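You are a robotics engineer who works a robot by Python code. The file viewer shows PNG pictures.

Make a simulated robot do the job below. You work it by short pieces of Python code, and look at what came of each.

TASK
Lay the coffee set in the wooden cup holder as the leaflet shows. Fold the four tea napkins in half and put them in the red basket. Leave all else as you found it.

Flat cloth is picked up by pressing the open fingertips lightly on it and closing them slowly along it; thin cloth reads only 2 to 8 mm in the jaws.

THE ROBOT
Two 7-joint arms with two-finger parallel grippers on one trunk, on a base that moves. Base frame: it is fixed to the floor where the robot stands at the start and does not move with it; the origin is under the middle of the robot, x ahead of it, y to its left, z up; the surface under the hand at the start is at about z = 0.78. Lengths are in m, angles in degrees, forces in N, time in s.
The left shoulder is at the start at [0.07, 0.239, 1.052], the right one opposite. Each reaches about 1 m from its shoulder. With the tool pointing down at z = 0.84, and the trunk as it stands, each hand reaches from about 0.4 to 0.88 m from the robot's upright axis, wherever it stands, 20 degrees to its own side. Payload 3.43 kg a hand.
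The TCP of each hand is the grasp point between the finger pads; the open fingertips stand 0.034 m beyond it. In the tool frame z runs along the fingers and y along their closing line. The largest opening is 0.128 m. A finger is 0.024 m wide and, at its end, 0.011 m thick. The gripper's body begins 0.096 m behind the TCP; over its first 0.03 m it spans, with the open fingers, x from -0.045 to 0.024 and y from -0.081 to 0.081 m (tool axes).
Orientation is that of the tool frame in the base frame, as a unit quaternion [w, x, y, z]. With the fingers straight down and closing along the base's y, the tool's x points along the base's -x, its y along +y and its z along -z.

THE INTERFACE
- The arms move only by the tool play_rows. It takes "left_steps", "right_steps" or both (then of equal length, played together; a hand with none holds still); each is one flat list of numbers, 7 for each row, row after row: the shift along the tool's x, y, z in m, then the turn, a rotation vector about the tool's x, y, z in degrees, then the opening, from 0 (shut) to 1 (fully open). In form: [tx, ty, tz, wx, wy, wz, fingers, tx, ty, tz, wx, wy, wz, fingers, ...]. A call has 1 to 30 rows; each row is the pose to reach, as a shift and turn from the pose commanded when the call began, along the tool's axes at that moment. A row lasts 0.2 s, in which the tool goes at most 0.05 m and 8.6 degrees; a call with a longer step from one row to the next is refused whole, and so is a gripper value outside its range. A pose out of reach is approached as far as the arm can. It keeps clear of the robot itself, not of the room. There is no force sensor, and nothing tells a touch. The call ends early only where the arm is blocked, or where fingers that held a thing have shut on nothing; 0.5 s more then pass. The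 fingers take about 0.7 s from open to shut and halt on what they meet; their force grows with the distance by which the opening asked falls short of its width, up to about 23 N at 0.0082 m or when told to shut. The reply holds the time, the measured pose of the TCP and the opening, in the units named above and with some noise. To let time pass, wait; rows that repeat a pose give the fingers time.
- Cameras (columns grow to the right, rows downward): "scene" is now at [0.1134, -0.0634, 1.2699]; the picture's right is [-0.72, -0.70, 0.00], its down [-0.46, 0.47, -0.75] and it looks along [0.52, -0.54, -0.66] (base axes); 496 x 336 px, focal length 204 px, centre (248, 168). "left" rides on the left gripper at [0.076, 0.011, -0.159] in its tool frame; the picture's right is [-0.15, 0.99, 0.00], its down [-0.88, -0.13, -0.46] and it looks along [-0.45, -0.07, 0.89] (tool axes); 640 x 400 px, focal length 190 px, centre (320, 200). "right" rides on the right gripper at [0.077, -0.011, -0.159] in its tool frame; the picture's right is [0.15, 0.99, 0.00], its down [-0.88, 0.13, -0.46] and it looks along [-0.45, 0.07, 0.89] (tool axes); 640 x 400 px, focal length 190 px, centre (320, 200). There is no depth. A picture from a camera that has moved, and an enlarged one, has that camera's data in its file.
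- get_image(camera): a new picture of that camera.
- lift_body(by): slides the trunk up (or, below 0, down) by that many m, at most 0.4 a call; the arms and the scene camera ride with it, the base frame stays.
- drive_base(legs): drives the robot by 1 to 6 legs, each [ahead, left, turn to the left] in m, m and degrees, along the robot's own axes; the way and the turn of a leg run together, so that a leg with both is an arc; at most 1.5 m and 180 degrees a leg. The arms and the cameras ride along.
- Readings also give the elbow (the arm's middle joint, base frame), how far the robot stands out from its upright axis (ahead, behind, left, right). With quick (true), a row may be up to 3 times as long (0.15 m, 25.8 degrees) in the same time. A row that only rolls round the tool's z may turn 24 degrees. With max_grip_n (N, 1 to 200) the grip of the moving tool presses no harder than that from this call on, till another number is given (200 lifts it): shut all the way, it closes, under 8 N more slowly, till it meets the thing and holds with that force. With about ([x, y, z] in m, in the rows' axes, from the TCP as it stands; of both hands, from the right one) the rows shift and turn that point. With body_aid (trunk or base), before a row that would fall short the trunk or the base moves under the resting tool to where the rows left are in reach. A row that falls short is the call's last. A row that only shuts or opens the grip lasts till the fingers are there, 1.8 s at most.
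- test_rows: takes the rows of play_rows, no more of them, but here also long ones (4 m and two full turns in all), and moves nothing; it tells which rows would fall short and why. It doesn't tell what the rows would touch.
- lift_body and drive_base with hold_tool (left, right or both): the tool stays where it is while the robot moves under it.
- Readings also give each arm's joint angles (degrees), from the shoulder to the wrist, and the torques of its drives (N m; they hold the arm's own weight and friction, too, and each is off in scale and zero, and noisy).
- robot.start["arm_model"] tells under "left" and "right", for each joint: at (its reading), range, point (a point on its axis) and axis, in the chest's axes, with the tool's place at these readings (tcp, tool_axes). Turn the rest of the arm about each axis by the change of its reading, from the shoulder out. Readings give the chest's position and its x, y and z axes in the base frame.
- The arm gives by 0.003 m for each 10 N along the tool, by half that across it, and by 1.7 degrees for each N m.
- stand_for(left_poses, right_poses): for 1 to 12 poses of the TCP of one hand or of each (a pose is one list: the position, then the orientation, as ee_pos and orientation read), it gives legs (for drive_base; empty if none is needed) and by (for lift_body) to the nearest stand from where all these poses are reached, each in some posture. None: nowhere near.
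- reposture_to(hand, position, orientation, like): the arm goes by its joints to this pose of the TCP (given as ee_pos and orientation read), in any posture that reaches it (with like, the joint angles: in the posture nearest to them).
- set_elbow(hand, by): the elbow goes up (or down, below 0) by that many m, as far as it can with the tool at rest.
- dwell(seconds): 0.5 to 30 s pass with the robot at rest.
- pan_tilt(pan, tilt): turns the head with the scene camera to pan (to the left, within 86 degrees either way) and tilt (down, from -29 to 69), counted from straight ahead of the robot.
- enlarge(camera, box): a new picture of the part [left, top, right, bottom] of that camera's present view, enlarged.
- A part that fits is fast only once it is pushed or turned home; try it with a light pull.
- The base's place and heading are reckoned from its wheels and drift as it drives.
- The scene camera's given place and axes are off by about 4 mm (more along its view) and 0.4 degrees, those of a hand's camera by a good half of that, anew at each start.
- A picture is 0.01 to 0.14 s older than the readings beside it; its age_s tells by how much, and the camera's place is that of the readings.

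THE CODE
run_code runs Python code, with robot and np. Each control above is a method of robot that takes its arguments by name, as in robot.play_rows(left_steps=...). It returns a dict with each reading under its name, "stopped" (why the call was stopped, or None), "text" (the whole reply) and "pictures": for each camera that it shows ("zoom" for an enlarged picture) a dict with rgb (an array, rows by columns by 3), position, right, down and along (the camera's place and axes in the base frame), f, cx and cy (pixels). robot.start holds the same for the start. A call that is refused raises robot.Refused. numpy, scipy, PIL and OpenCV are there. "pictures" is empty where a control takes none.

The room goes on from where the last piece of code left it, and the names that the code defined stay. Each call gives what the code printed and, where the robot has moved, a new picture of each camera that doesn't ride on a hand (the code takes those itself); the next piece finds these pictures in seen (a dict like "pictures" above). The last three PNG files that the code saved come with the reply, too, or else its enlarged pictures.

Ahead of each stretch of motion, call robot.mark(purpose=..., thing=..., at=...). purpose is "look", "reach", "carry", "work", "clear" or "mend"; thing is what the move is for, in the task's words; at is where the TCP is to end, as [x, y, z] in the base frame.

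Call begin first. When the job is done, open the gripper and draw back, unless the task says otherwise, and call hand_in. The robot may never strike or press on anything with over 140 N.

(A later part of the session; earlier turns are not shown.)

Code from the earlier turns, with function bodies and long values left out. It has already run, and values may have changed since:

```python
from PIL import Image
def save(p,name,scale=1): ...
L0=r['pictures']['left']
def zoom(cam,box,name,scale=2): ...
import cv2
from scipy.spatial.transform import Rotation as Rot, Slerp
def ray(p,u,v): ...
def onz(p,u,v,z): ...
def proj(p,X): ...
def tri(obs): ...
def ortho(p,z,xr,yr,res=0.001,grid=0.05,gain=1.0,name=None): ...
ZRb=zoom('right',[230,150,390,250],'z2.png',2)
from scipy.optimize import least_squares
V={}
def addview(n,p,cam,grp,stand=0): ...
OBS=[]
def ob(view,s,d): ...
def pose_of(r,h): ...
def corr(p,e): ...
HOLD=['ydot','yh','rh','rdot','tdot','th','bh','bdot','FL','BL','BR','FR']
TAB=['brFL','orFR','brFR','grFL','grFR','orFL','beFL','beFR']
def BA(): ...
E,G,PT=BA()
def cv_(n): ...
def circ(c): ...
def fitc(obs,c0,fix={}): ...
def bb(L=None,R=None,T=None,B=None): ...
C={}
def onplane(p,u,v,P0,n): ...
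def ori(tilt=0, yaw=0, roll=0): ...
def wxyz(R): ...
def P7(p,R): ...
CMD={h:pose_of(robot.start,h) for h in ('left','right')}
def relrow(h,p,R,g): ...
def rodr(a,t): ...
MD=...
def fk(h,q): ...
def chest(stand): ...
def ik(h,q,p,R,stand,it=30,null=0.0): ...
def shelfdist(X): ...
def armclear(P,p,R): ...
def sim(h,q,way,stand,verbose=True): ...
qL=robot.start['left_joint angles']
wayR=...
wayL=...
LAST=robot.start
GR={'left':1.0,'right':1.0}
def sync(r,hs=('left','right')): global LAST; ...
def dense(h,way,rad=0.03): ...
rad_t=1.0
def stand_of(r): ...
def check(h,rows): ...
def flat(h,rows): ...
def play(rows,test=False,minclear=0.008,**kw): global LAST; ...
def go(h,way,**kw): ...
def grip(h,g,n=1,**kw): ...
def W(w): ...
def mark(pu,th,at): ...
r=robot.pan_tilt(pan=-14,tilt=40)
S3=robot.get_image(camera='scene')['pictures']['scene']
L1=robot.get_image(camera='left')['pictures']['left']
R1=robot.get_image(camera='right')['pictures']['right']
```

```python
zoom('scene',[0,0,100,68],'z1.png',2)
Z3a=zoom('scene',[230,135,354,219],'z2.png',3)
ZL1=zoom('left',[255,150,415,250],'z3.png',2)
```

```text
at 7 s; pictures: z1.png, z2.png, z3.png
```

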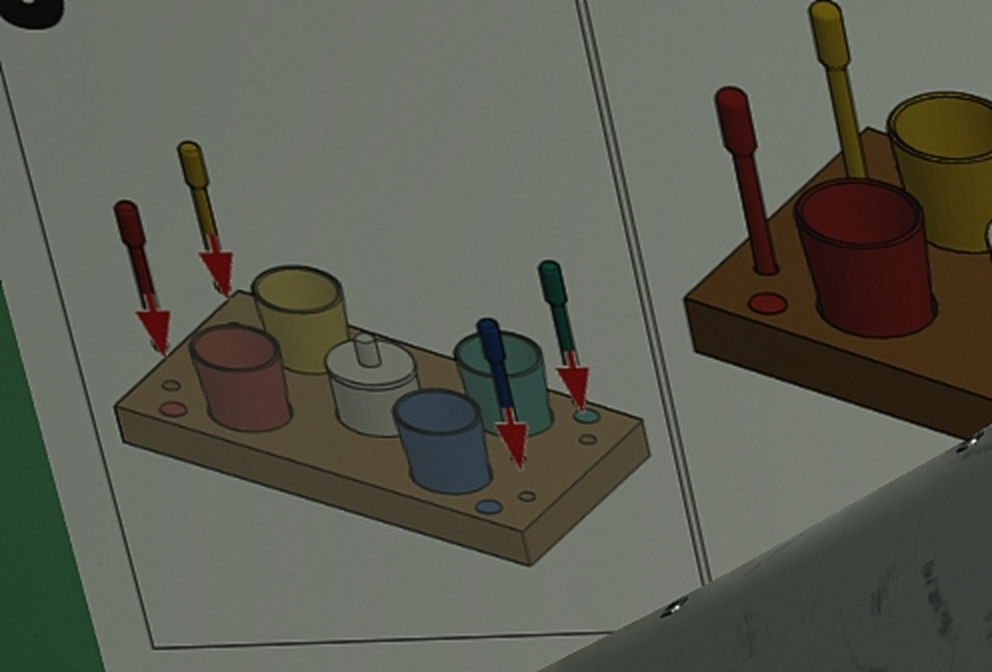

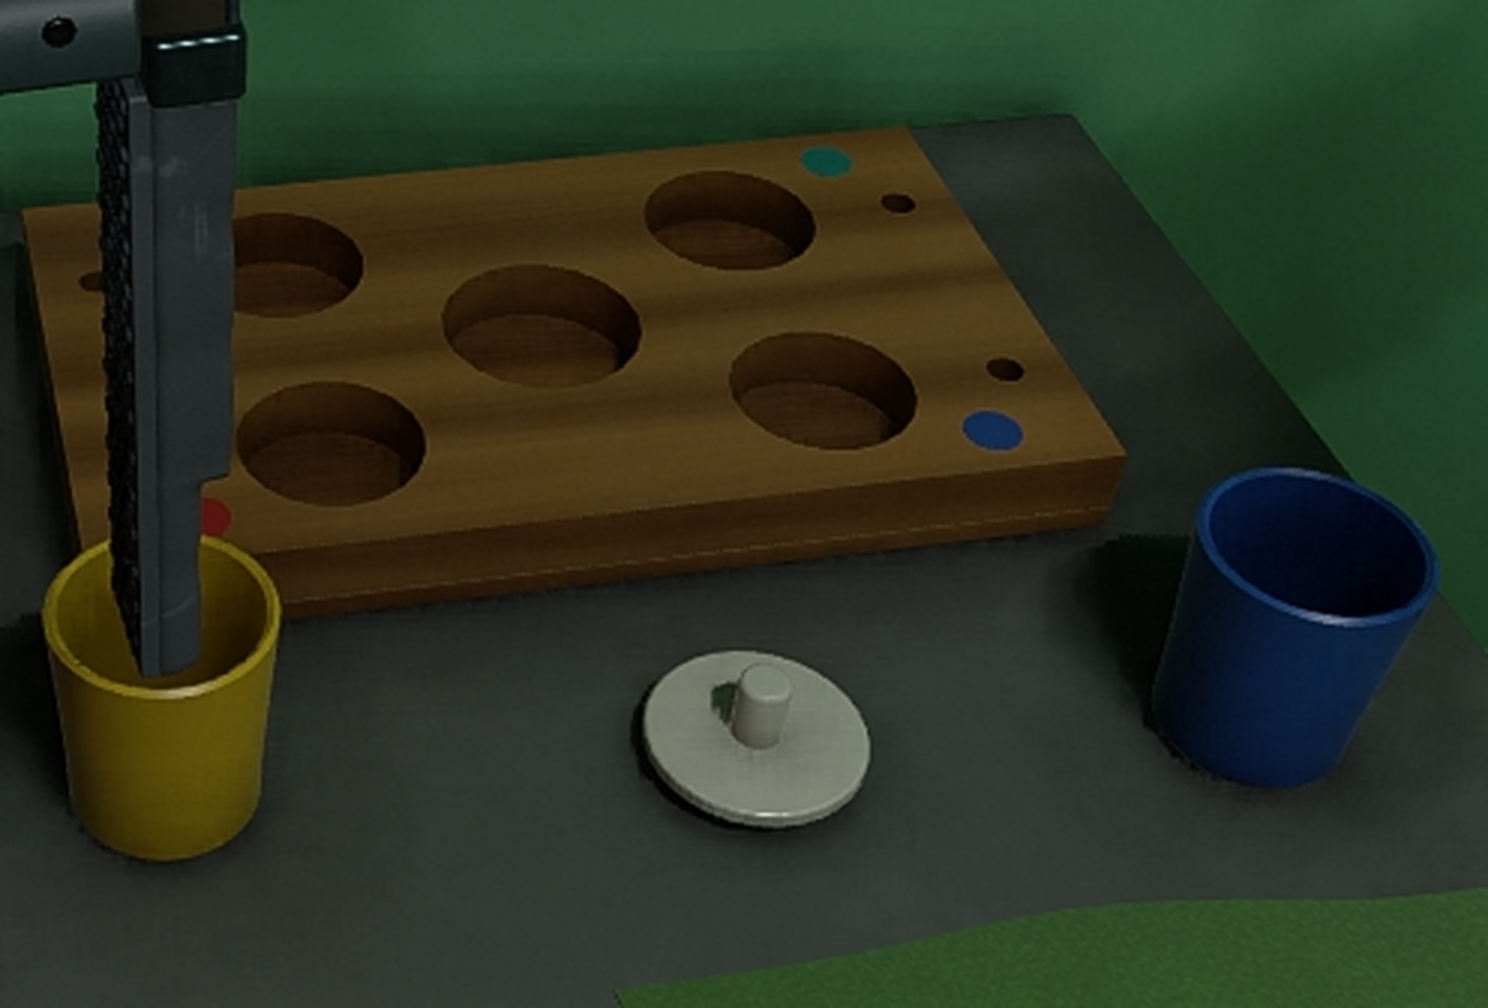

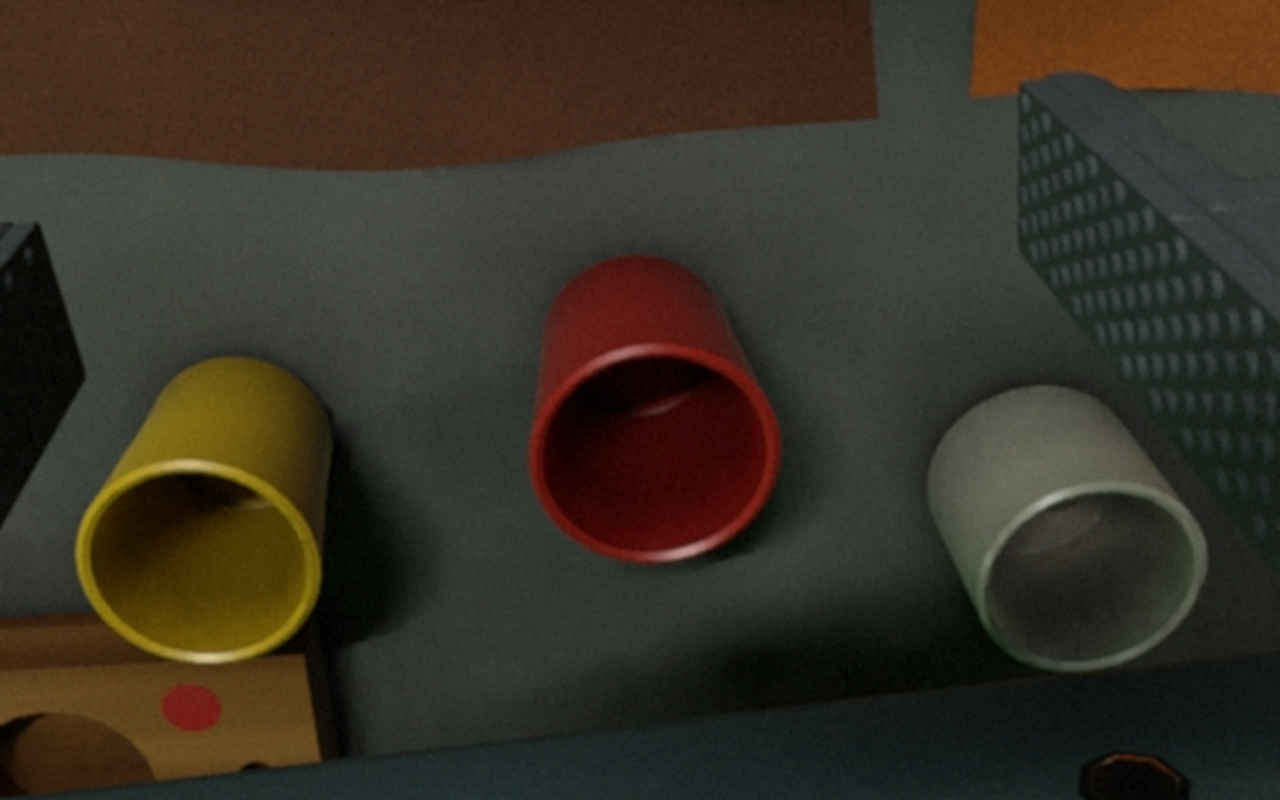

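```python
addview('S3',S3,'scene','s3',1);addview('Z3a',Z3a,'scene','s3',1);addview('L1',L1,'left','l1',1);addview('ZL1',ZL1,'left','l1',1);addview('R1',R1,'right','r1',1)
ob('Z3a',3,dict(tdot=(826,161),th=(898,203),bh=(1005,369),bdot=(992,430),BL=(22,210),BR=(908,127),FR=(1126,454)))
ob('ZL1',2,dict(rdot=(191,708),FL=(304,654),brFL=(879,119),orFR=(970,97)))
ob('S3',3,dict(shelf=(717,198),orFL=(232,736),beFR=(201,744),brFR=(822,660),grFL=(847,651),grFR=(1086,625),orFR=(531,700),brFL=(559,690),brk=(669,250)))
ob('L1',2,dict(grFR=(224,356),grFL=(461,345),brFR=(485,339),orFL=(1007,311),beFR=(1030,305)))
ob('R1',2,dict(grFR=(676,363),grFL=(895,413),brFR=(917,413),brFL=(1111,461),orFR=(1126,462)))
COBS=[]
def cob(name,view,s,d): COBS.append((name,view,s,d))
for k,o in dict(bowl=[('Z2b',3,bb(125,364,78,264)),('ZRc',2,bb(953,1212,508,713)),('ZLb',2,bb(945,1160,355,555)),('ZL1',2,bb(977,1207,482,671))],
 red=[('Z2b',3,bb(633,908,271,494)),('ZRc',2,bb(664,956,209,470)),('ZLb',2,bb(419,670,186,422)),('ZL1',2,bb(529,781,343,562))],
 yellow=[('Z2b',3,bb(1121,1410,262,482)),('ZRc',2,bb(130,416,193)),('ZLb',2,bb(39,297,308,527)),('ZL1',2,bb(77,322,460,664)),('Z3a',3,bb(43,282,None,698))],
 hy=[('Z2c',3,bb(376,654,212,399)),('ZRb',2,bb(632,826,675)),('ZLa',2,bb(888,1077,482,617)),('Z1b',3,bb(258,451,283,414)),('Z3a',3,bb(R=363,T=213,B=317))],
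 hr=[('Z2c',3,bb(483,786,513,730)),('ZRb',2,bb(699,915,398,583)),('ZLa',2,bb(724,937,228,393)),('Z1b',3,bb(430,660,500,669)),('Z3a',3,bb(237,426,381,505))],
 hc=[('Z2c',3,bb(789,1125,392,621)),('ZRb',2,bb(373,606,476,670)),('ZLa',2,bb(555,784,366,530)),('Z1b',3,bb(554,794,354,516)),('Z3a',3,bb(442,642,264,387))],
 ht=[('Z2c',3,bb(1109,1411,299,494)),('ZRb',2,bb(87,292,570)),('ZLa',2,bb(426,626,507,639)),('Z1b',3,bb(681,885,244,368)),('Z3a',3,bb(644,816,171,269))],
 hb=[('ZRb',2,bb(R=329,B=470)),('ZLa',2,bb(217,444,258,419)),('Z1b',3,bb(L=904,R=1149,B=609)),('Z3a',3,bb(729,917,332,449))],
 teal=[('Z1c',2,bb(180,491,154,376)),('ZLc',2,bb(R=994,T=442))],
 blue=[('ZRa',2,bb(71,406,84,431)),('Z3a',3,bb(1196,1439,467,626))],
 lid=[('ZRa',2,bb(878,1140,298,568)),('Z1b',3,bb(L=1050,T=879)),('Z3a',3,bb(643,871,651,827))]).items():
    for vw,s,d in o: cob(k,vw,s,d)
# finger corners: (cam, pic, tool pose, [(u,v,sx,sy)])
FOBS=[('right',ZRb,pose_of(robot.start,'right'),2,[(1211,249,1,1),(1165,400,-1,1),(254,114,1,-1),(255,280,-1,-1)]),('left',ZL1,pose_of(LAST,'left'),2,[(1021,84,1,1),(1020,245,-1,1),(38,223,1,-1),(85,377,-1,-1)])]
def camtool(p,pose):
    t,R=pose; Mi=R.inv(); q=dict(p); q['position']=Mi.apply(np.array(p['position'])-t)
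    for k in ('right','down','along'): q[k]=Mi.apply(p[k])
    return q
for c,p,po,s,l in FOBS:
    q=camtool(p,po); print(c,[q[k] for k in ('position','right','down','along')])
print(camtool(L0,pose_of(robot.start,'left'))['position'],camtool(R1,pose_of(LAST,'right'))['position'])
def shift(p,o):
    R=Rot.from_euler('z',o[2]).as_matrix(); q=dict(p); q['position']=R@np.array(p['position'])+[o[0],o[1],0]
    for k in ('right','down','along'): q[k]=R@np.array(p[k])
    return q
TH=np.linspace(0,2*np.pi,120)
from scipy.sparse import lil_matrix
def BA():
    global E,G,PT,C,SO
    names=sorted({o[1] for o in OBS}); cams=['scene','left','right']; cn=sorted({o[0] for o in COBS})
    grps=sorted({V[o[0]][2] for o in OBS}|{V[o[1]][2] for o in COBS})
    X0=np.array([PT[n] if n in PT else tri([(V[o[0]][0],o[2],o[3]) for o in OBS if o[1]==n])[0] for n in names]); C0=np.array([C[k] for k in cn])
    ng=len(grps); a=18+6*ng; b=a+3*len(names); c_=b+4*len(cn)
    def unpack(x): return x[:18].reshape(3,6),x[18:a].reshape(-1,6),x[a:b].reshape(-1,3),x[b:c_].reshape(-1,4),x[c_:]
    def res(x):
        E,G,X,CC,z=unpack(x); out=[]
        cv={}
        for k,v in V.items():
            if v[2] in grps:
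                q=corr(v[0],E[cams.index(v[1])]+G[grps.index(v[2])]); cv[k]=shift(q,z[2:5]) if v[3]==0 else q
        for vw,k,u,v,s in OBS: out+=list((proj(cv[vw],X[names.index(k)])-[u,v])/s)
        for k,vw,s,d in COBS:
            uv=proj(cv[vw],circ(CC[cn.index(k)]))*s; B_=dict(L=uv[:,0].min(),R=uv[:,0].max(),T=uv[:,1].min(),B=uv[:,1].max()); out+=[(B_[j]-v)/1.5 for j,v in d.items()]
        n0=len(out)
        for cm,p,po,s,l in FOBS:
            q=corr(camtool(p,po),E[cams.index(cm)])
            for u,v,sx,sy in l: out+=list((proj(q,[sx*z[5],sy*z[6],z[7]])*s-[u,v])/2.5)
        out+=[(z[5]-.012)/.0004,(z[6]-.064)/.0004,(z[7]-.034)/.0006]
        out+=list(E[0]/np.array([.003,.003,.005,.005,.005,.005]))
        for i in (1,2): out+=list(E[i]/np.array([.0017,.0017,.003,.003,.003,.003]))
        out+=list((G/np.array([.0005]*3+[.0012]*3)).ravel())
        out+=[(X[names.index(k)][2]-z[0])/.0002 for k in HOLD]+[(X[names.index(k)][2]-z[1])/.0007 for k in TAB]
        out+=[(CC[cn.index(k)][2]-z[0])/.0002 for k in ('hy','hr','hc','ht','hb')]+[(CC[cn.index(k)][2]-CC[cn.index('red')][2])/.0002 for k in ('teal','blue','yellow')]
        res.n=n0; return np.array(out)
    x0=np.r_[np.zeros(a),X0.ravel(),C0.ravel(),0.809,0.78,0,0,0,.012,.064,.034]
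    s=least_squares(res,x0,x_scale=0.001,loss='soft_l1',f_scale=2,max_nfev=25)
    E_,G_,X,CC,z=unpack(s.x)
    print('rms',np.sqrt(np.mean(s.fun[:res.n]**2)),'z',z); print(E_); print('fingers',np.round(s.fun[res.n:res.n+16],1))
    E=dict(zip(cams,E_));G=dict(zip(grps,G_));PT.update(zip(names,X));C.update(zip(cn,CC));SO=z[2:5]
def cv_(n):
    p,c,g,st=V[n]; q=corr(p,E[c]+G.get(g,np.zeros(6))); return shift(q,SO) if st==0 else q
import time; t=time.time(); BA(); print(time.time()-t)
for k in ['yh','rh','th','bh','shelf','brk']: print(k,PT[k])
for k in ['bowl','red','yellow','blue','teal','lid','hc','hy','hr','ht','hb']: print(k,C[k])
```

```text
right [array([ 0.0762, -0.0124, -0.1583]), array([0.1468, 0.9891, 0.0005]), array([-0.8802,  0.131 , -0.4561]), array([-0.4511,  0.0665,  0.89  ])]
left [array([ 0.0768,  0.0118, -0.1586]), array([-0.1469,  0.9891,  0.0011]), array([-0.8799, -0.1302, -0.457 ]), array([-0.4519, -0.0681,  0.8895])]
[ 0.0765  0.0119 -0.1586] [ 0.0766 -0.0118 -0.1587]
rms 0.5440228807022227 z [ 0.8081  0.779  -0.0027  0.0033  0.0054  0.0116  0.0646  0.0339]
[[-0.004  -0.0034  0.0001  0.0043  0.0008 -0.0022]
 [-0.0023  0.0029  0.004  -0.0004  0.0027  0.0019]
 [-0.0003 -0.0004 -0.0013 -0.0002 -0.0002  0.0014]]
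fingers [ 0.5  0.3 -0.  -0.2  0.4  0.5 -0.5 -0.9 -0.5 -0.9 -0.3  1.9  0.2  0.1
  0.6  0.2]
22.012213945388794
yh [ 0.5899 -0.3995  0.8081]
rh [ 0.504  -0.3926  0.8081]
th [ 0.5685 -0.6611  0.8082]
bh [ 0.4827 -0.654   0.8081]
shelf [ 0.4636 -0.3858  1.1573]
brk [ 0.6816 -0.3761  1.0555]
bowl [ 0.4521 -0.1623  0.834   0.0286]
red [ 0.3937 -0.2674  0.8462  0.029 ]
yellow [ 0.407  -0.3787  0.8462  0.0292]
blue [ 0.3603 -0.6672  0.8462  0.029 ]
teal [0.6077 0.299  0.8461 0.0291]
lid [ 0.3821 -0.5334  0.7871  0.0299]
hc [ 0.5364 -0.5269  0.8081  0.0303]
hy [ 0.5853 -0.4564  0.8082  0.0272]
hr [ 0.4994 -0.4496  0.8081  0.0272]
ht [ 0.5735 -0.6043  0.8081  0.0272]
hb [ 0.4875 -0.5973  0.8081  0.0272]
at 7 s; pictures: none, as the robot has not moved
```

```python
def zax(R): return R.apply([0,0,1.])
def gp(c,z,R,d=0.02): return np.array([c[0],c[1],z])-zax(R)*d   # TCP so that the pad point d beyond it is on the axis at height z
R_t=ori(50,15); g_t=gp(C['teal'],0.846-0.018,R_t)
pre_t=g_t-zax(R_t)*0.075
wl=[([.36,0.0,.97],ori(25,5),W(.1),.048),(pre_t,R_t,W(.085),.045)]
go('left',wl,test=True)
R_b=ori(30,10); g_b=gp(C['bowl'],0.834-0.012,R_b); pre_b=g_b-zax(R_b)*0.075
print(g_b,pre_b)
print(robot.test_rows(right_steps=relrow('right',[.3,-.5,.95],ori(20,5),.7)+relrow('right',pre_b,R_b,.7))['text'])
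mark('reach','teal cup',pre_t)
r=go('left',wl)
```

```text
left 15 {'clear': 0.078, 'err': np.float64(0.0), 'marg': 5, 'q': array([ 79.,  76., -78., 107.,  48., -59.,  57.])}
every row is in reach
[ 0.4422 -0.164   0.8393] [ 0.4053 -0.1706  0.9043]
right hand would fall short: row 2 (row 2: the arm would meet the other arm; short by 0.227 m and 7.0 degrees; the last pose is in reach with the trunk moved by 0.2 m; with body_aid the robot looks for a place from which the rows are in reach)
left t 10.9 at [0.5367 0.28   0.8895] err mm [-0.7 -0.1  0.4] deg [ 0.  -0.1 -0. ] w 0.0849 q [ 84  76 -84 107  48 -58  58] elb [0.054, 0.379, 1.041]
at 11 s; pictures: scene
```

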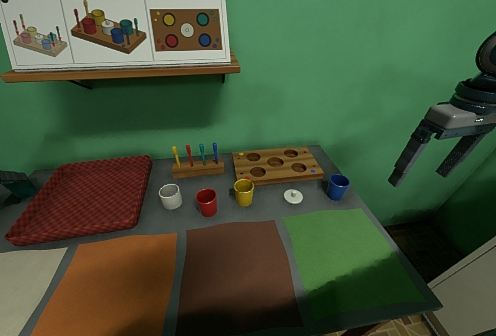

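```python
S4=robot.get_image(camera='scene')['pictures']['scene']
Z4a=zoom('scene',[150,135,254,205],'z1.png',3)
L2=robot.get_image(camera='left')['pictures']['left']; save(L2,'left2.png',2)
print(robot.test_rows(right_steps=relrow('right',[.3,-.5,.95],ori(20,5),.7)+relrow('right',pre_b,R_b,.7)+relrow('right',g_b,R_b,.7))['text'])
st=stand_of(LAST); c,Rc=chest(st)
for tgt,Rt in [([.37,-.22,.95],R_b),([.33,-.45,.97],ori(25,5))]:
    q1,e,P=ik('right',[80,30,-78,115,60,-85,70],tgt,Rt,st,it=100); print(np.round(q1),e)
    q0=np.array(LAST['right_joint angles'])
    for s in np.linspace(0,1,9):
        t,T,P,A=fk('right',q0+(q1-q0)*s); P=(Rc@P.T).T+c; t=Rc@t+c
        print(round(s,2),t.round(3),P[3].round(2),P[5].round(2),np.round(armclear(P,t,Rot.from_matrix(Rc@T)),3))
```

```text
right hand would fall short: row 2, 3 (row 2: joint 1, 2 at its end (1 is at the shoulder); short by 0.213 m and 6.0 degrees; another posture of the arm reaches the last pose; with body_aid the robot looks for a place from which the rows are in reach)
[  93.   11.  -75.  121.   70. -105.   94.] 4.783706727303118e-05
0.0 [ 0.233 -0.76   0.984] [-0.08 -0.89  1.25] [ 0.23 -0.76  1.22] [0.354 0.983]
0.12 [ 0.237 -0.764  0.932] [-0.08 -0.92  1.15] [ 0.23 -0.79  1.17] [0.367 0.983]
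0.25 [ 0.262 -0.733  0.882] [-0.05 -0.93  1.06] [ 0.25 -0.79  1.11] [0.343 0.983]
0.38 [ 0.301 -0.672  0.849] [ 0.01 -0.92  0.99] [ 0.29 -0.74  1.07] [0.31  0.917]
0.5 [ 0.342 -0.589  0.839] [ 0.09 -0.88  0.94] [ 0.33 -0.67  1.06] [0.243 0.873]
0.62 [ 0.375 -0.494  0.851] [ 0.18 -0.82  0.93] [ 0.35 -0.57  1.07] [0.163 0.864]
0.75 [ 0.391 -0.396  0.88 ] [ 0.26 -0.75  0.96] [ 0.35 -0.45  1.1 ] [0.082 0.889]
0.88 [ 0.389 -0.303  0.915] [ 0.32 -0.66  1.01] [ 0.32 -0.34  1.14] [0.091 0.943]
1.0 [ 0.37 -0.22  0.95] [ 0.34 -0.56  1.08] [ 0.25 -0.24  1.15] [0.101 0.983]
[  95.   44.  -68.  139.   86. -103.   87.] 8.722612914038856e-07
0.0 [ 0.233 -0.76   0.984] [-0.08 -0.89  1.25] [ 0.23 -0.76  1.22] [0.354 0.983]
0.12 [ 0.223 -0.76   0.952] [-0.09 -0.92  1.18] [ 0.21 -0.78  1.19] [0.371 0.983]
0.25 [ 0.229 -0.739  0.922] [-0.08 -0.93  1.12] [ 0.21 -0.78  1.16] [0.365 0.983]
0.38 [ 0.246 -0.703  0.901] [-0.05 -0.93  1.06] [ 0.23 -0.75  1.13] [0.339 0.983]
0.5 [ 0.269 -0.655  0.893] [ 0.   -0.93  1.02] [ 0.24 -0.71  1.12] [0.296 0.95 ]
0.62 [ 0.292 -0.602  0.899] [ 0.07 -0.91  1.  ] [ 0.26 -0.65  1.13] [0.245 0.933]
0.75 [ 0.311 -0.547  0.915] [ 0.14 -0.87  1.01] [ 0.26 -0.59  1.14] [0.195 0.941]
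0.88 [ 0.324 -0.496  0.94 ] [ 0.2  -0.83  1.04] [ 0.25 -0.52  1.16] [0.16  0.973]
1.0 [ 0.33 -0.45  0.97] [ 0.24 -0.78  1.1 ] [ 0.23 -0.46  1.18] [0.152 0.983]
at 11 s; pictures: scene, z1.png, left2.png
```

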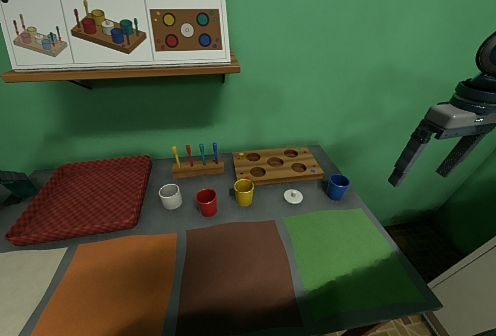

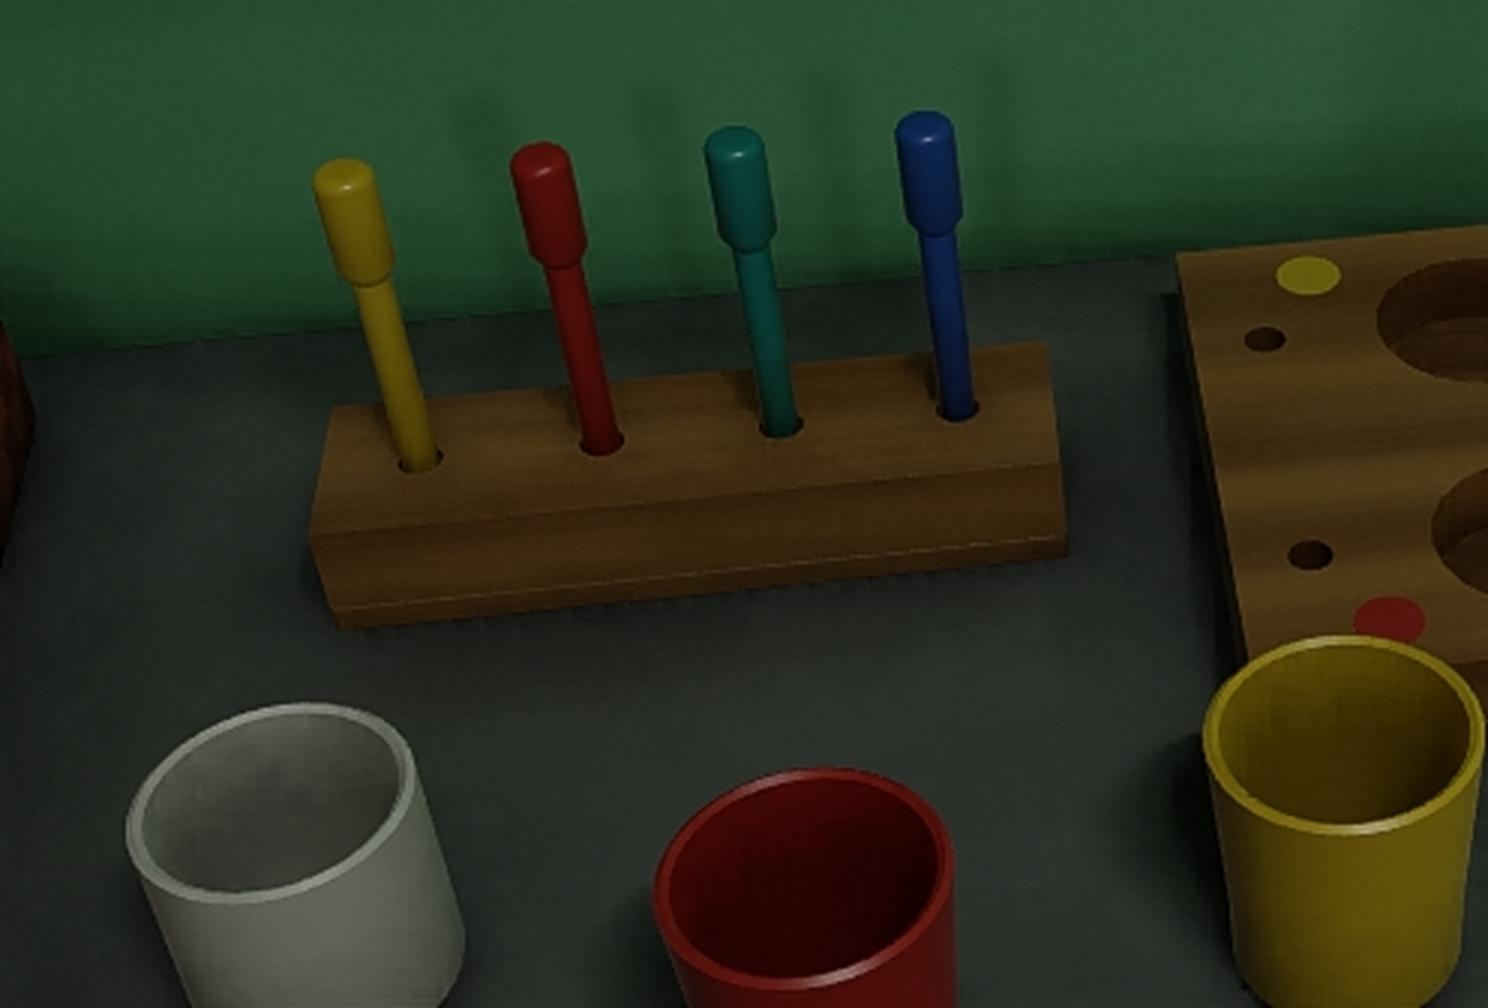

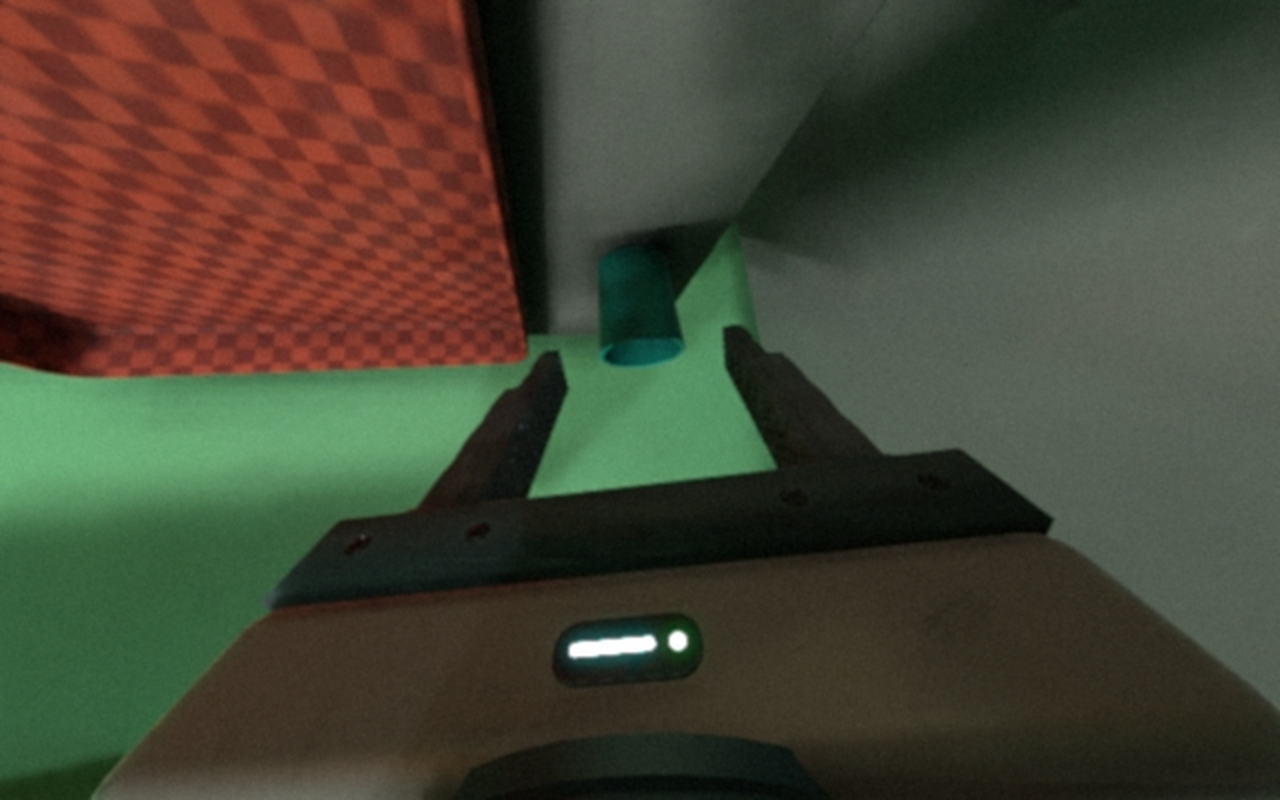

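```python
tgt=[.37,-.45,.97]; Rt=ori(25,5)
q1,e,P=ik('right',[85,44,-75,130,70,-95,80],tgt,Rt,st,it=100); print(np.round(q1))
mark('reach','sugar bowl',tgt)
r=robot.reposture_to(hand='right',position=tgt,orientation=[float(a) for a in wxyz(Rt)],like=[float(a) for a in q1]); print(r['text'])
LAST=r; CMD['right']=(np.array(tgt),Rt)
R2=robot.get_image(camera='right')['pictures']['right']; save(R2,'right2.png',2)
def zoomat(cam,X,half,name,scale=2,pic=None):
    p=pic or robot.get_image(camera=cam)['pictures'][cam]; u,v=proj(corr(p,E[cam]),X); Hh,Ww=p['rgb'].shape[:2]; hv=half*Hh/Ww
    u=np.clip(u,half,Ww-half); v=np.clip(v,hv,Hh-hv)
    return zoom(cam,[int(u-half),int(v-hv),int(u-half)+int(2*half),int(v-hv)+int(round(2*hv))],name,scale)
ZR2=zoomat('right',C['hc'][:3],96,'z1.png')
```

```text
[  95.   44.  -70.  132.   83. -101.   80.]
t: 16.6
left_ee_pos: [0.5367, 0.2809, 0.8894]
left_orientation: [0.42, -0.119, 0.898, 0.055]
left_grip_width: 0.0849
left_joint angles: [83.4, 76.4, -83.6, 107.6, 47.8, -58.1, 58.1]
left_joint torques: [14.89, 0.41, 12.06, 1.79, -0.68, 0.56, -0.25]
left_elbow: [0.053, 0.379, 1.041]
right_ee_pos: [0.3699, -0.4502, 0.9696]
right_orientation: [0.215, -0.042, 0.976, 0.008]
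right_grip_width: 0.128
right_joint angles: [94.3, 43.8, -69.4, 133.0, 83.2, -102.3, 81.2]
right_joint torques: [20.16, -1.92, 9.66, -2.01, -0.35, 0.51, 0.02]
right_elbow: [0.248, -0.783, 1.089]
trunk travel left (down, up): [-0.532, 0.408]
robot x, y, heading: [-0.152, -0.2689, -0.2]
stands out: [0.73, 0.3, 0.72, 0.59]
chest position: [-0.1459, -0.2676, 1.0525]
chest axes: [[1.0, -0.002, -0.0034], [0.002, 1.0, -0.001], [0.0034, 0.001, 1.0]]
head pan, tilt: [-13.9, 40.1]
at 17 s; pictures: scene, right2.png, z1.png
```

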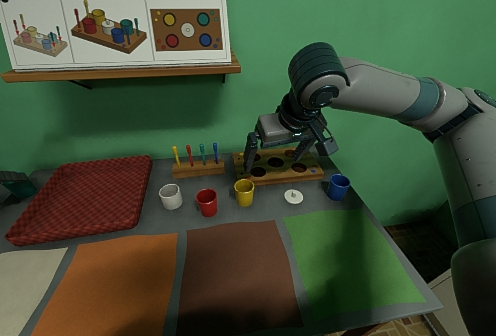

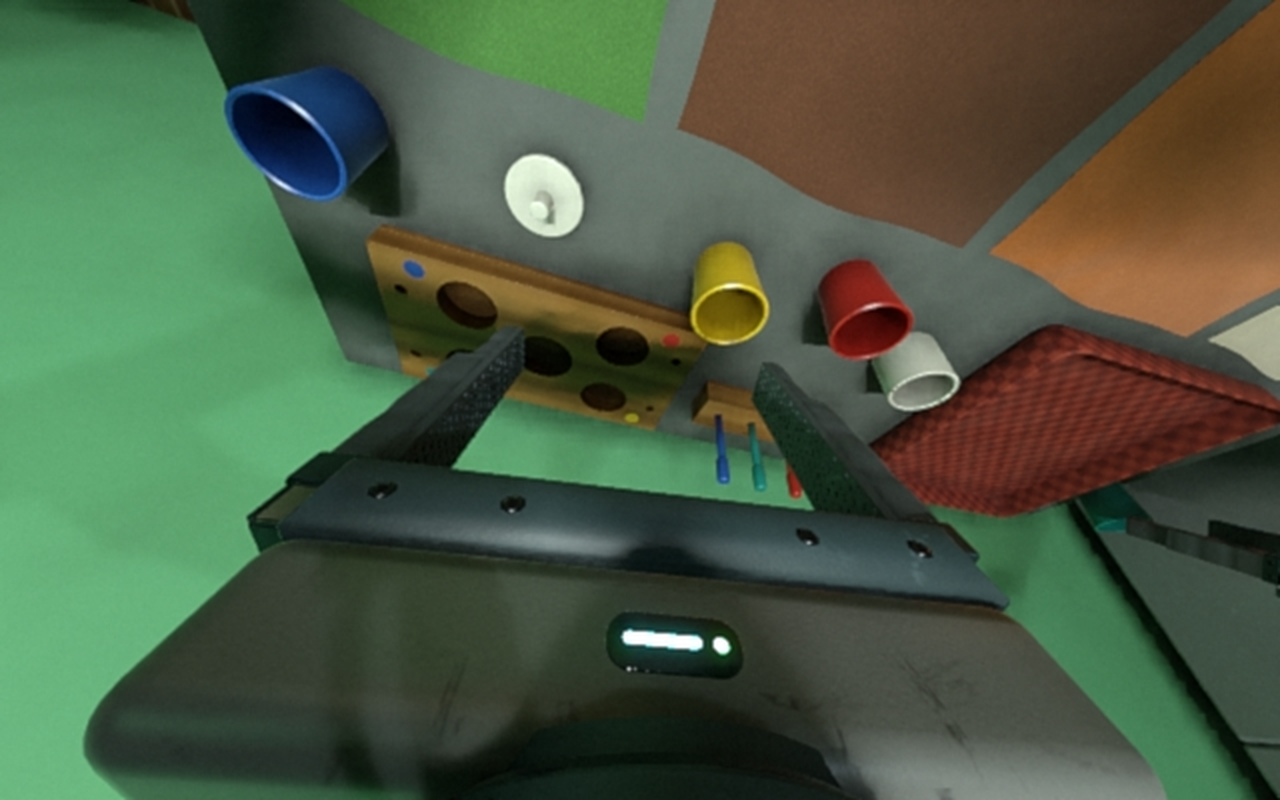

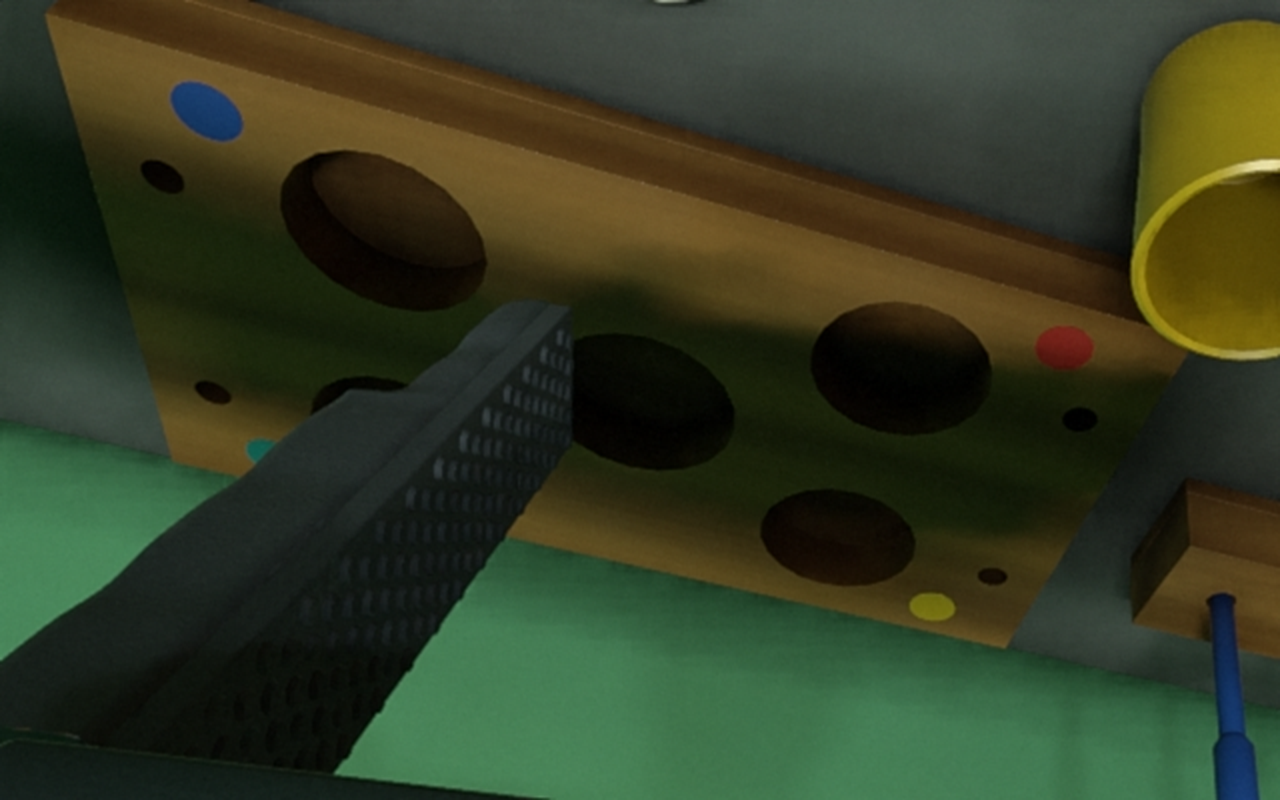

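```python
addview('ZR2',ZR2,'right','r2',1); addview('Z4a',Z4a,'scene','s4',1); addview('R2',R2,'right','r2',1)
ob('ZR2',2,dict(bdot=(207,111),bh=(163,176),th=(213,392),rdot=(1064,348),rh=(1079,419),yh=(992,576),ydot=(932,607),FR=(47,15),BR=(172,462),BL=(1008,649),kFR=(1189,544),kb=(1221,601)))
cob('hb','ZR2',2,bb(280,487,150,311)); cob('hr','ZR2',2,bb(811,992,302,434)); cob('hy','ZR2',2,bb(761,915,489,585)); cob('hc','ZR2',2,bb(None,734,333,469))
ob('Z4a',3,dict(ydot=(1308,275),yh=(1265,339),rh=(1311,554),BL=(1175,255),kFR=(1060,462),kFL=(309,535),ky=(420,460),kr=(602,442),kt=(781,426),kb=(958,409)))
ob('Z2a',3,dict(ky=(311,528),kr=(563,561),kt=(820,593),kb=(1079,625)))
cob('bowl','Z4a',3,bb(126,417,702,905)); cob('red','Z4a',3,bb(654,955,767,991)); cob('yellow','Z4a',3,bb(1202,1486,635,837))
BA()
for k in ['yh','rh','th','bh','ky','kr','kt','kb']: print(k,PT[k])
for k in ['bowl','red','yellow','blue','teal','lid','hc','hy','hr','ht','hb']: print(k,C[k])
R_b=ori(30,10); g_b=gp(C['bowl'],C['bowl'][2]-0.010,R_b); pre_b=g_b-zax(R_b)*0.05
mark('reach','sugar bowl',g_b)
r=go('right',[(g_b-zax(R_b)*0.10+[0,-.03,0],R_b,W(.085),.045),(pre_b,R_b,W(.08),.03)])
ZR3=zoomat('right',C['bowl'][:3],80,'z1.png')
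print(proj(corr(ZR3,E['right']),circ(C['bowl'])).min(0)*2,proj(corr(ZR3,E['right']),circ(C['bowl'])).max(0)*2)
```

```text
rms 0.5285833216980258 z [ 0.808   0.7788 -0.0025  0.0029  0.0052  0.0116  0.0646  0.0339]
[[-0.0041 -0.0035  0.0002  0.0041  0.0014 -0.0022]
 [-0.0023  0.0029  0.0041 -0.0004  0.0024  0.0023]
 [-0.0004 -0.0003 -0.0011  0.0005  0.0001  0.0021]]
fingers [ 0.4  0.2 -0.1 -0.3  0.2  0.6 -0.6 -0.8 -0.5 -1.  -0.2  1.7  0.3  0.1
  0.8  0.2]
yh [ 0.5901 -0.4002  0.808 ]
rh [ 0.5041 -0.3934  0.8079]
th [ 0.5684 -0.6619  0.808 ]
bh [ 0.4826 -0.6548  0.808 ]
ky [ 0.589  -0.1864  0.81  ]
kr [ 0.5851 -0.2303  0.8099]
kt [ 0.5808 -0.2742  0.8103]
kb [ 0.5775 -0.3183  0.81  ]
bowl [ 0.4523 -0.1629  0.8338  0.0286]
red [ 0.3938 -0.268   0.846   0.029 ]
yellow [ 0.4071 -0.3793  0.846   0.0292]
blue [ 0.3603 -0.6679  0.846   0.029 ]
teal [0.6082 0.2984 0.846  0.0291]
lid [ 0.3821 -0.534   0.787   0.0299]
hc [ 0.5364 -0.5277  0.808   0.0303]
hy [ 0.5854 -0.4571  0.808   0.0272]
hr [ 0.4994 -0.4502  0.808   0.0272]
ht [ 0.5734 -0.605   0.8079  0.0272]
hb [ 0.4874 -0.5979  0.8079  0.0272]
right t 18.9 at [ 0.4172 -0.169   0.8835] err mm [-0.7 -0.  -0.9] deg [-0.1 -0.   0.1] w 0.08 q [ 92   6 -86 111  63 -96  92] elb [0.349, -0.525, 1.067]
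[457.5123 274.2148] [827.6414 512.6843]
at 19 s; pictures: scene, z1.png
```

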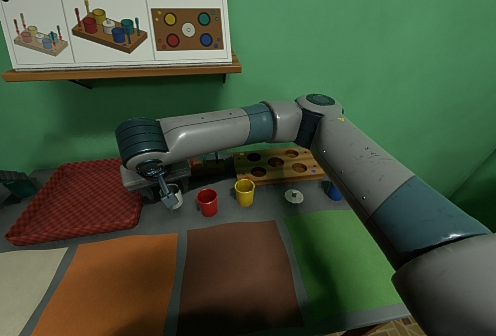

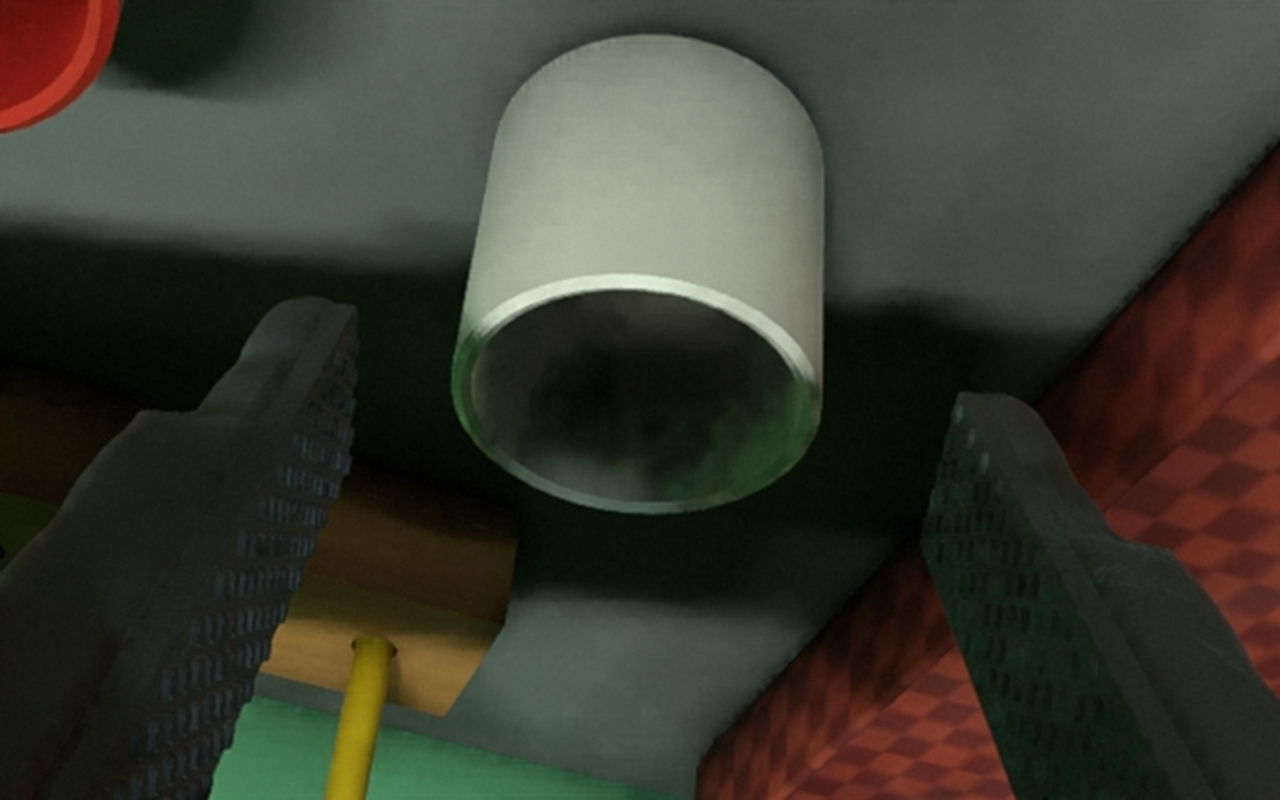

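```python
cb,e=fitc([(corr(ZR3,E['right']),2,bb(451,823,273,515))],C['bowl'],{2:C['bowl'][2]}); print(cb,e)
g_b=gp(cb,C['bowl'][2]-0.010,R_b)
r=go('right',[(g_b,R_b,W(.076),.022)])
r=grip('right',W(.046))
pg,Rg=pose_of(r,'right')
def intool(pose,X): return pose[1].inv().apply(np.array(X)-pose[0])
HB=intool((pg,Rg),[cb[0],cb[1],0.779]); print(HB)
HB[1]=0
def tcpfor(X,H,R): return np.array(X)-R.apply(H)
ZR4=zoomat('right',C['bowl'][:3],80,'z1.png')
```

```text
[ 0.4528 -0.1636  0.8338  0.0289] 0.64
right t 20.1 at [ 0.4427 -0.1651  0.841 ] err mm [-0.3  0.3 -0.1] deg [-0.1 -0.   0.1] w 0.0772 q [ 88   6 -88 107  58 -92  89] elb [0.349, -0.525, 1.038]
right t 20.7 at [ 0.4427 -0.1653  0.8405] err mm [-0.3  0.1 -0.6] deg [-0.2  0.1  0. ] w 0.0555 q [ 88   6 -88 107  58 -92  89] elb [0.349, -0.524, 1.037]
[0.0218 0.0001 0.0584]
at 21 s; pictures: scene, z1.png
```

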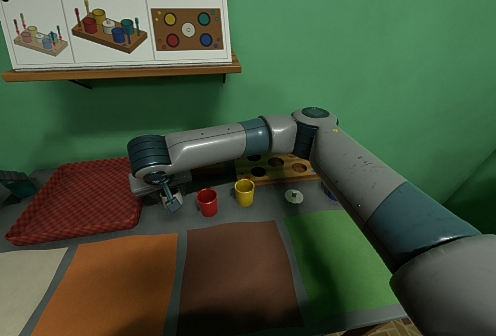

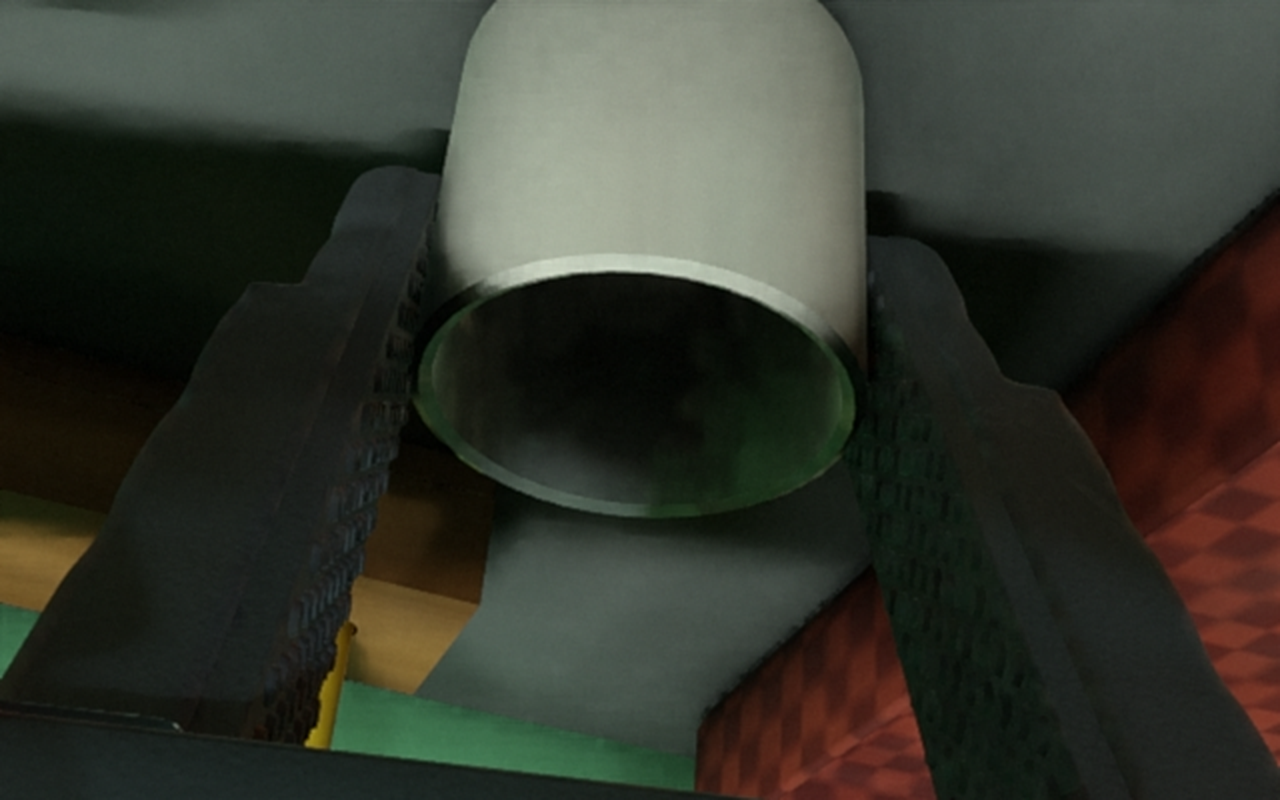

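```python
R_b2=ori(30,0); hc=C['hc']
end=tcpfor([hc[0],hc[1],0.786],HB,R_b2)
mark('carry','sugar bowl',end)
g=GR['right']
r=go('right',[(g_b+[0,0,.05],R_b,g,.03),(tcpfor([.475,-.27,.858],HB,ori(30,7)),ori(30,7),g,.045),(tcpfor([.51,-.45,.855],HB,ori(30,2)),ori(30,2),g,.048),(tcpfor([hc[0],hc[1],.84],HB,R_b2),R_b2,g,.04),(tcpfor([hc[0],hc[1],.814],HB,R_b2),R_b2,g,.018)])
def overlay(p,cam,curves,name,scale=2,gain=1.4):
    im=np.asarray(p['rgb']).astype(np.uint8); im=(255*(im/255.)**(1/gain)).astype(np.uint8)
    im=cv2.resize(im,None,fx=scale,fy=scale,interpolation=cv2.INTER_CUBIC); q=corr(p,E[cam])
    for X,col in curves:
        for u,v in proj(q,X)[::2]*scale: cv2.circle(im,(int(round((u-.5)*8)),int(round((v-.5)*8))),8,col,-1,cv2.LINE_AA,3)
    Image.fromarray(im).save(name)
def held(h,H): p,R=pose_of(LAST,h); return p+R.apply(H)
b=held('right',HB); print(b,hc)
cur=[(circ(hc),(255,0,0)),(circ([*b[:2],b[2]+.003,.0287]),(0,255,255)),(circ([*b[:2],b[2]+.055,.0287]),(0,255,255))]
Za=zoomat('right',b+[0,0,.02],80,'z1.png'); overlay(Za,'right',cur,'z1.png')
Zb=zoomat('scene',b+[0,0,.02],40,'z2.png'); overlay(Zb,'scene',cur,'z2.png')
```

```text
right t 23.8 at [ 0.5265 -0.528   0.8753] err mm [ 0.5 -0.3 -0.2] deg [0.  0.1 0. ] w 0.0555 q [ 88  49 -83 112  64 -82  64] elb [0.224, -0.812, 1.049]
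[ 0.5368 -0.528   0.8138] [ 0.5364 -0.5277  0.808   0.0303]
at 24 s; pictures: scene, z1.png, z2.png
```

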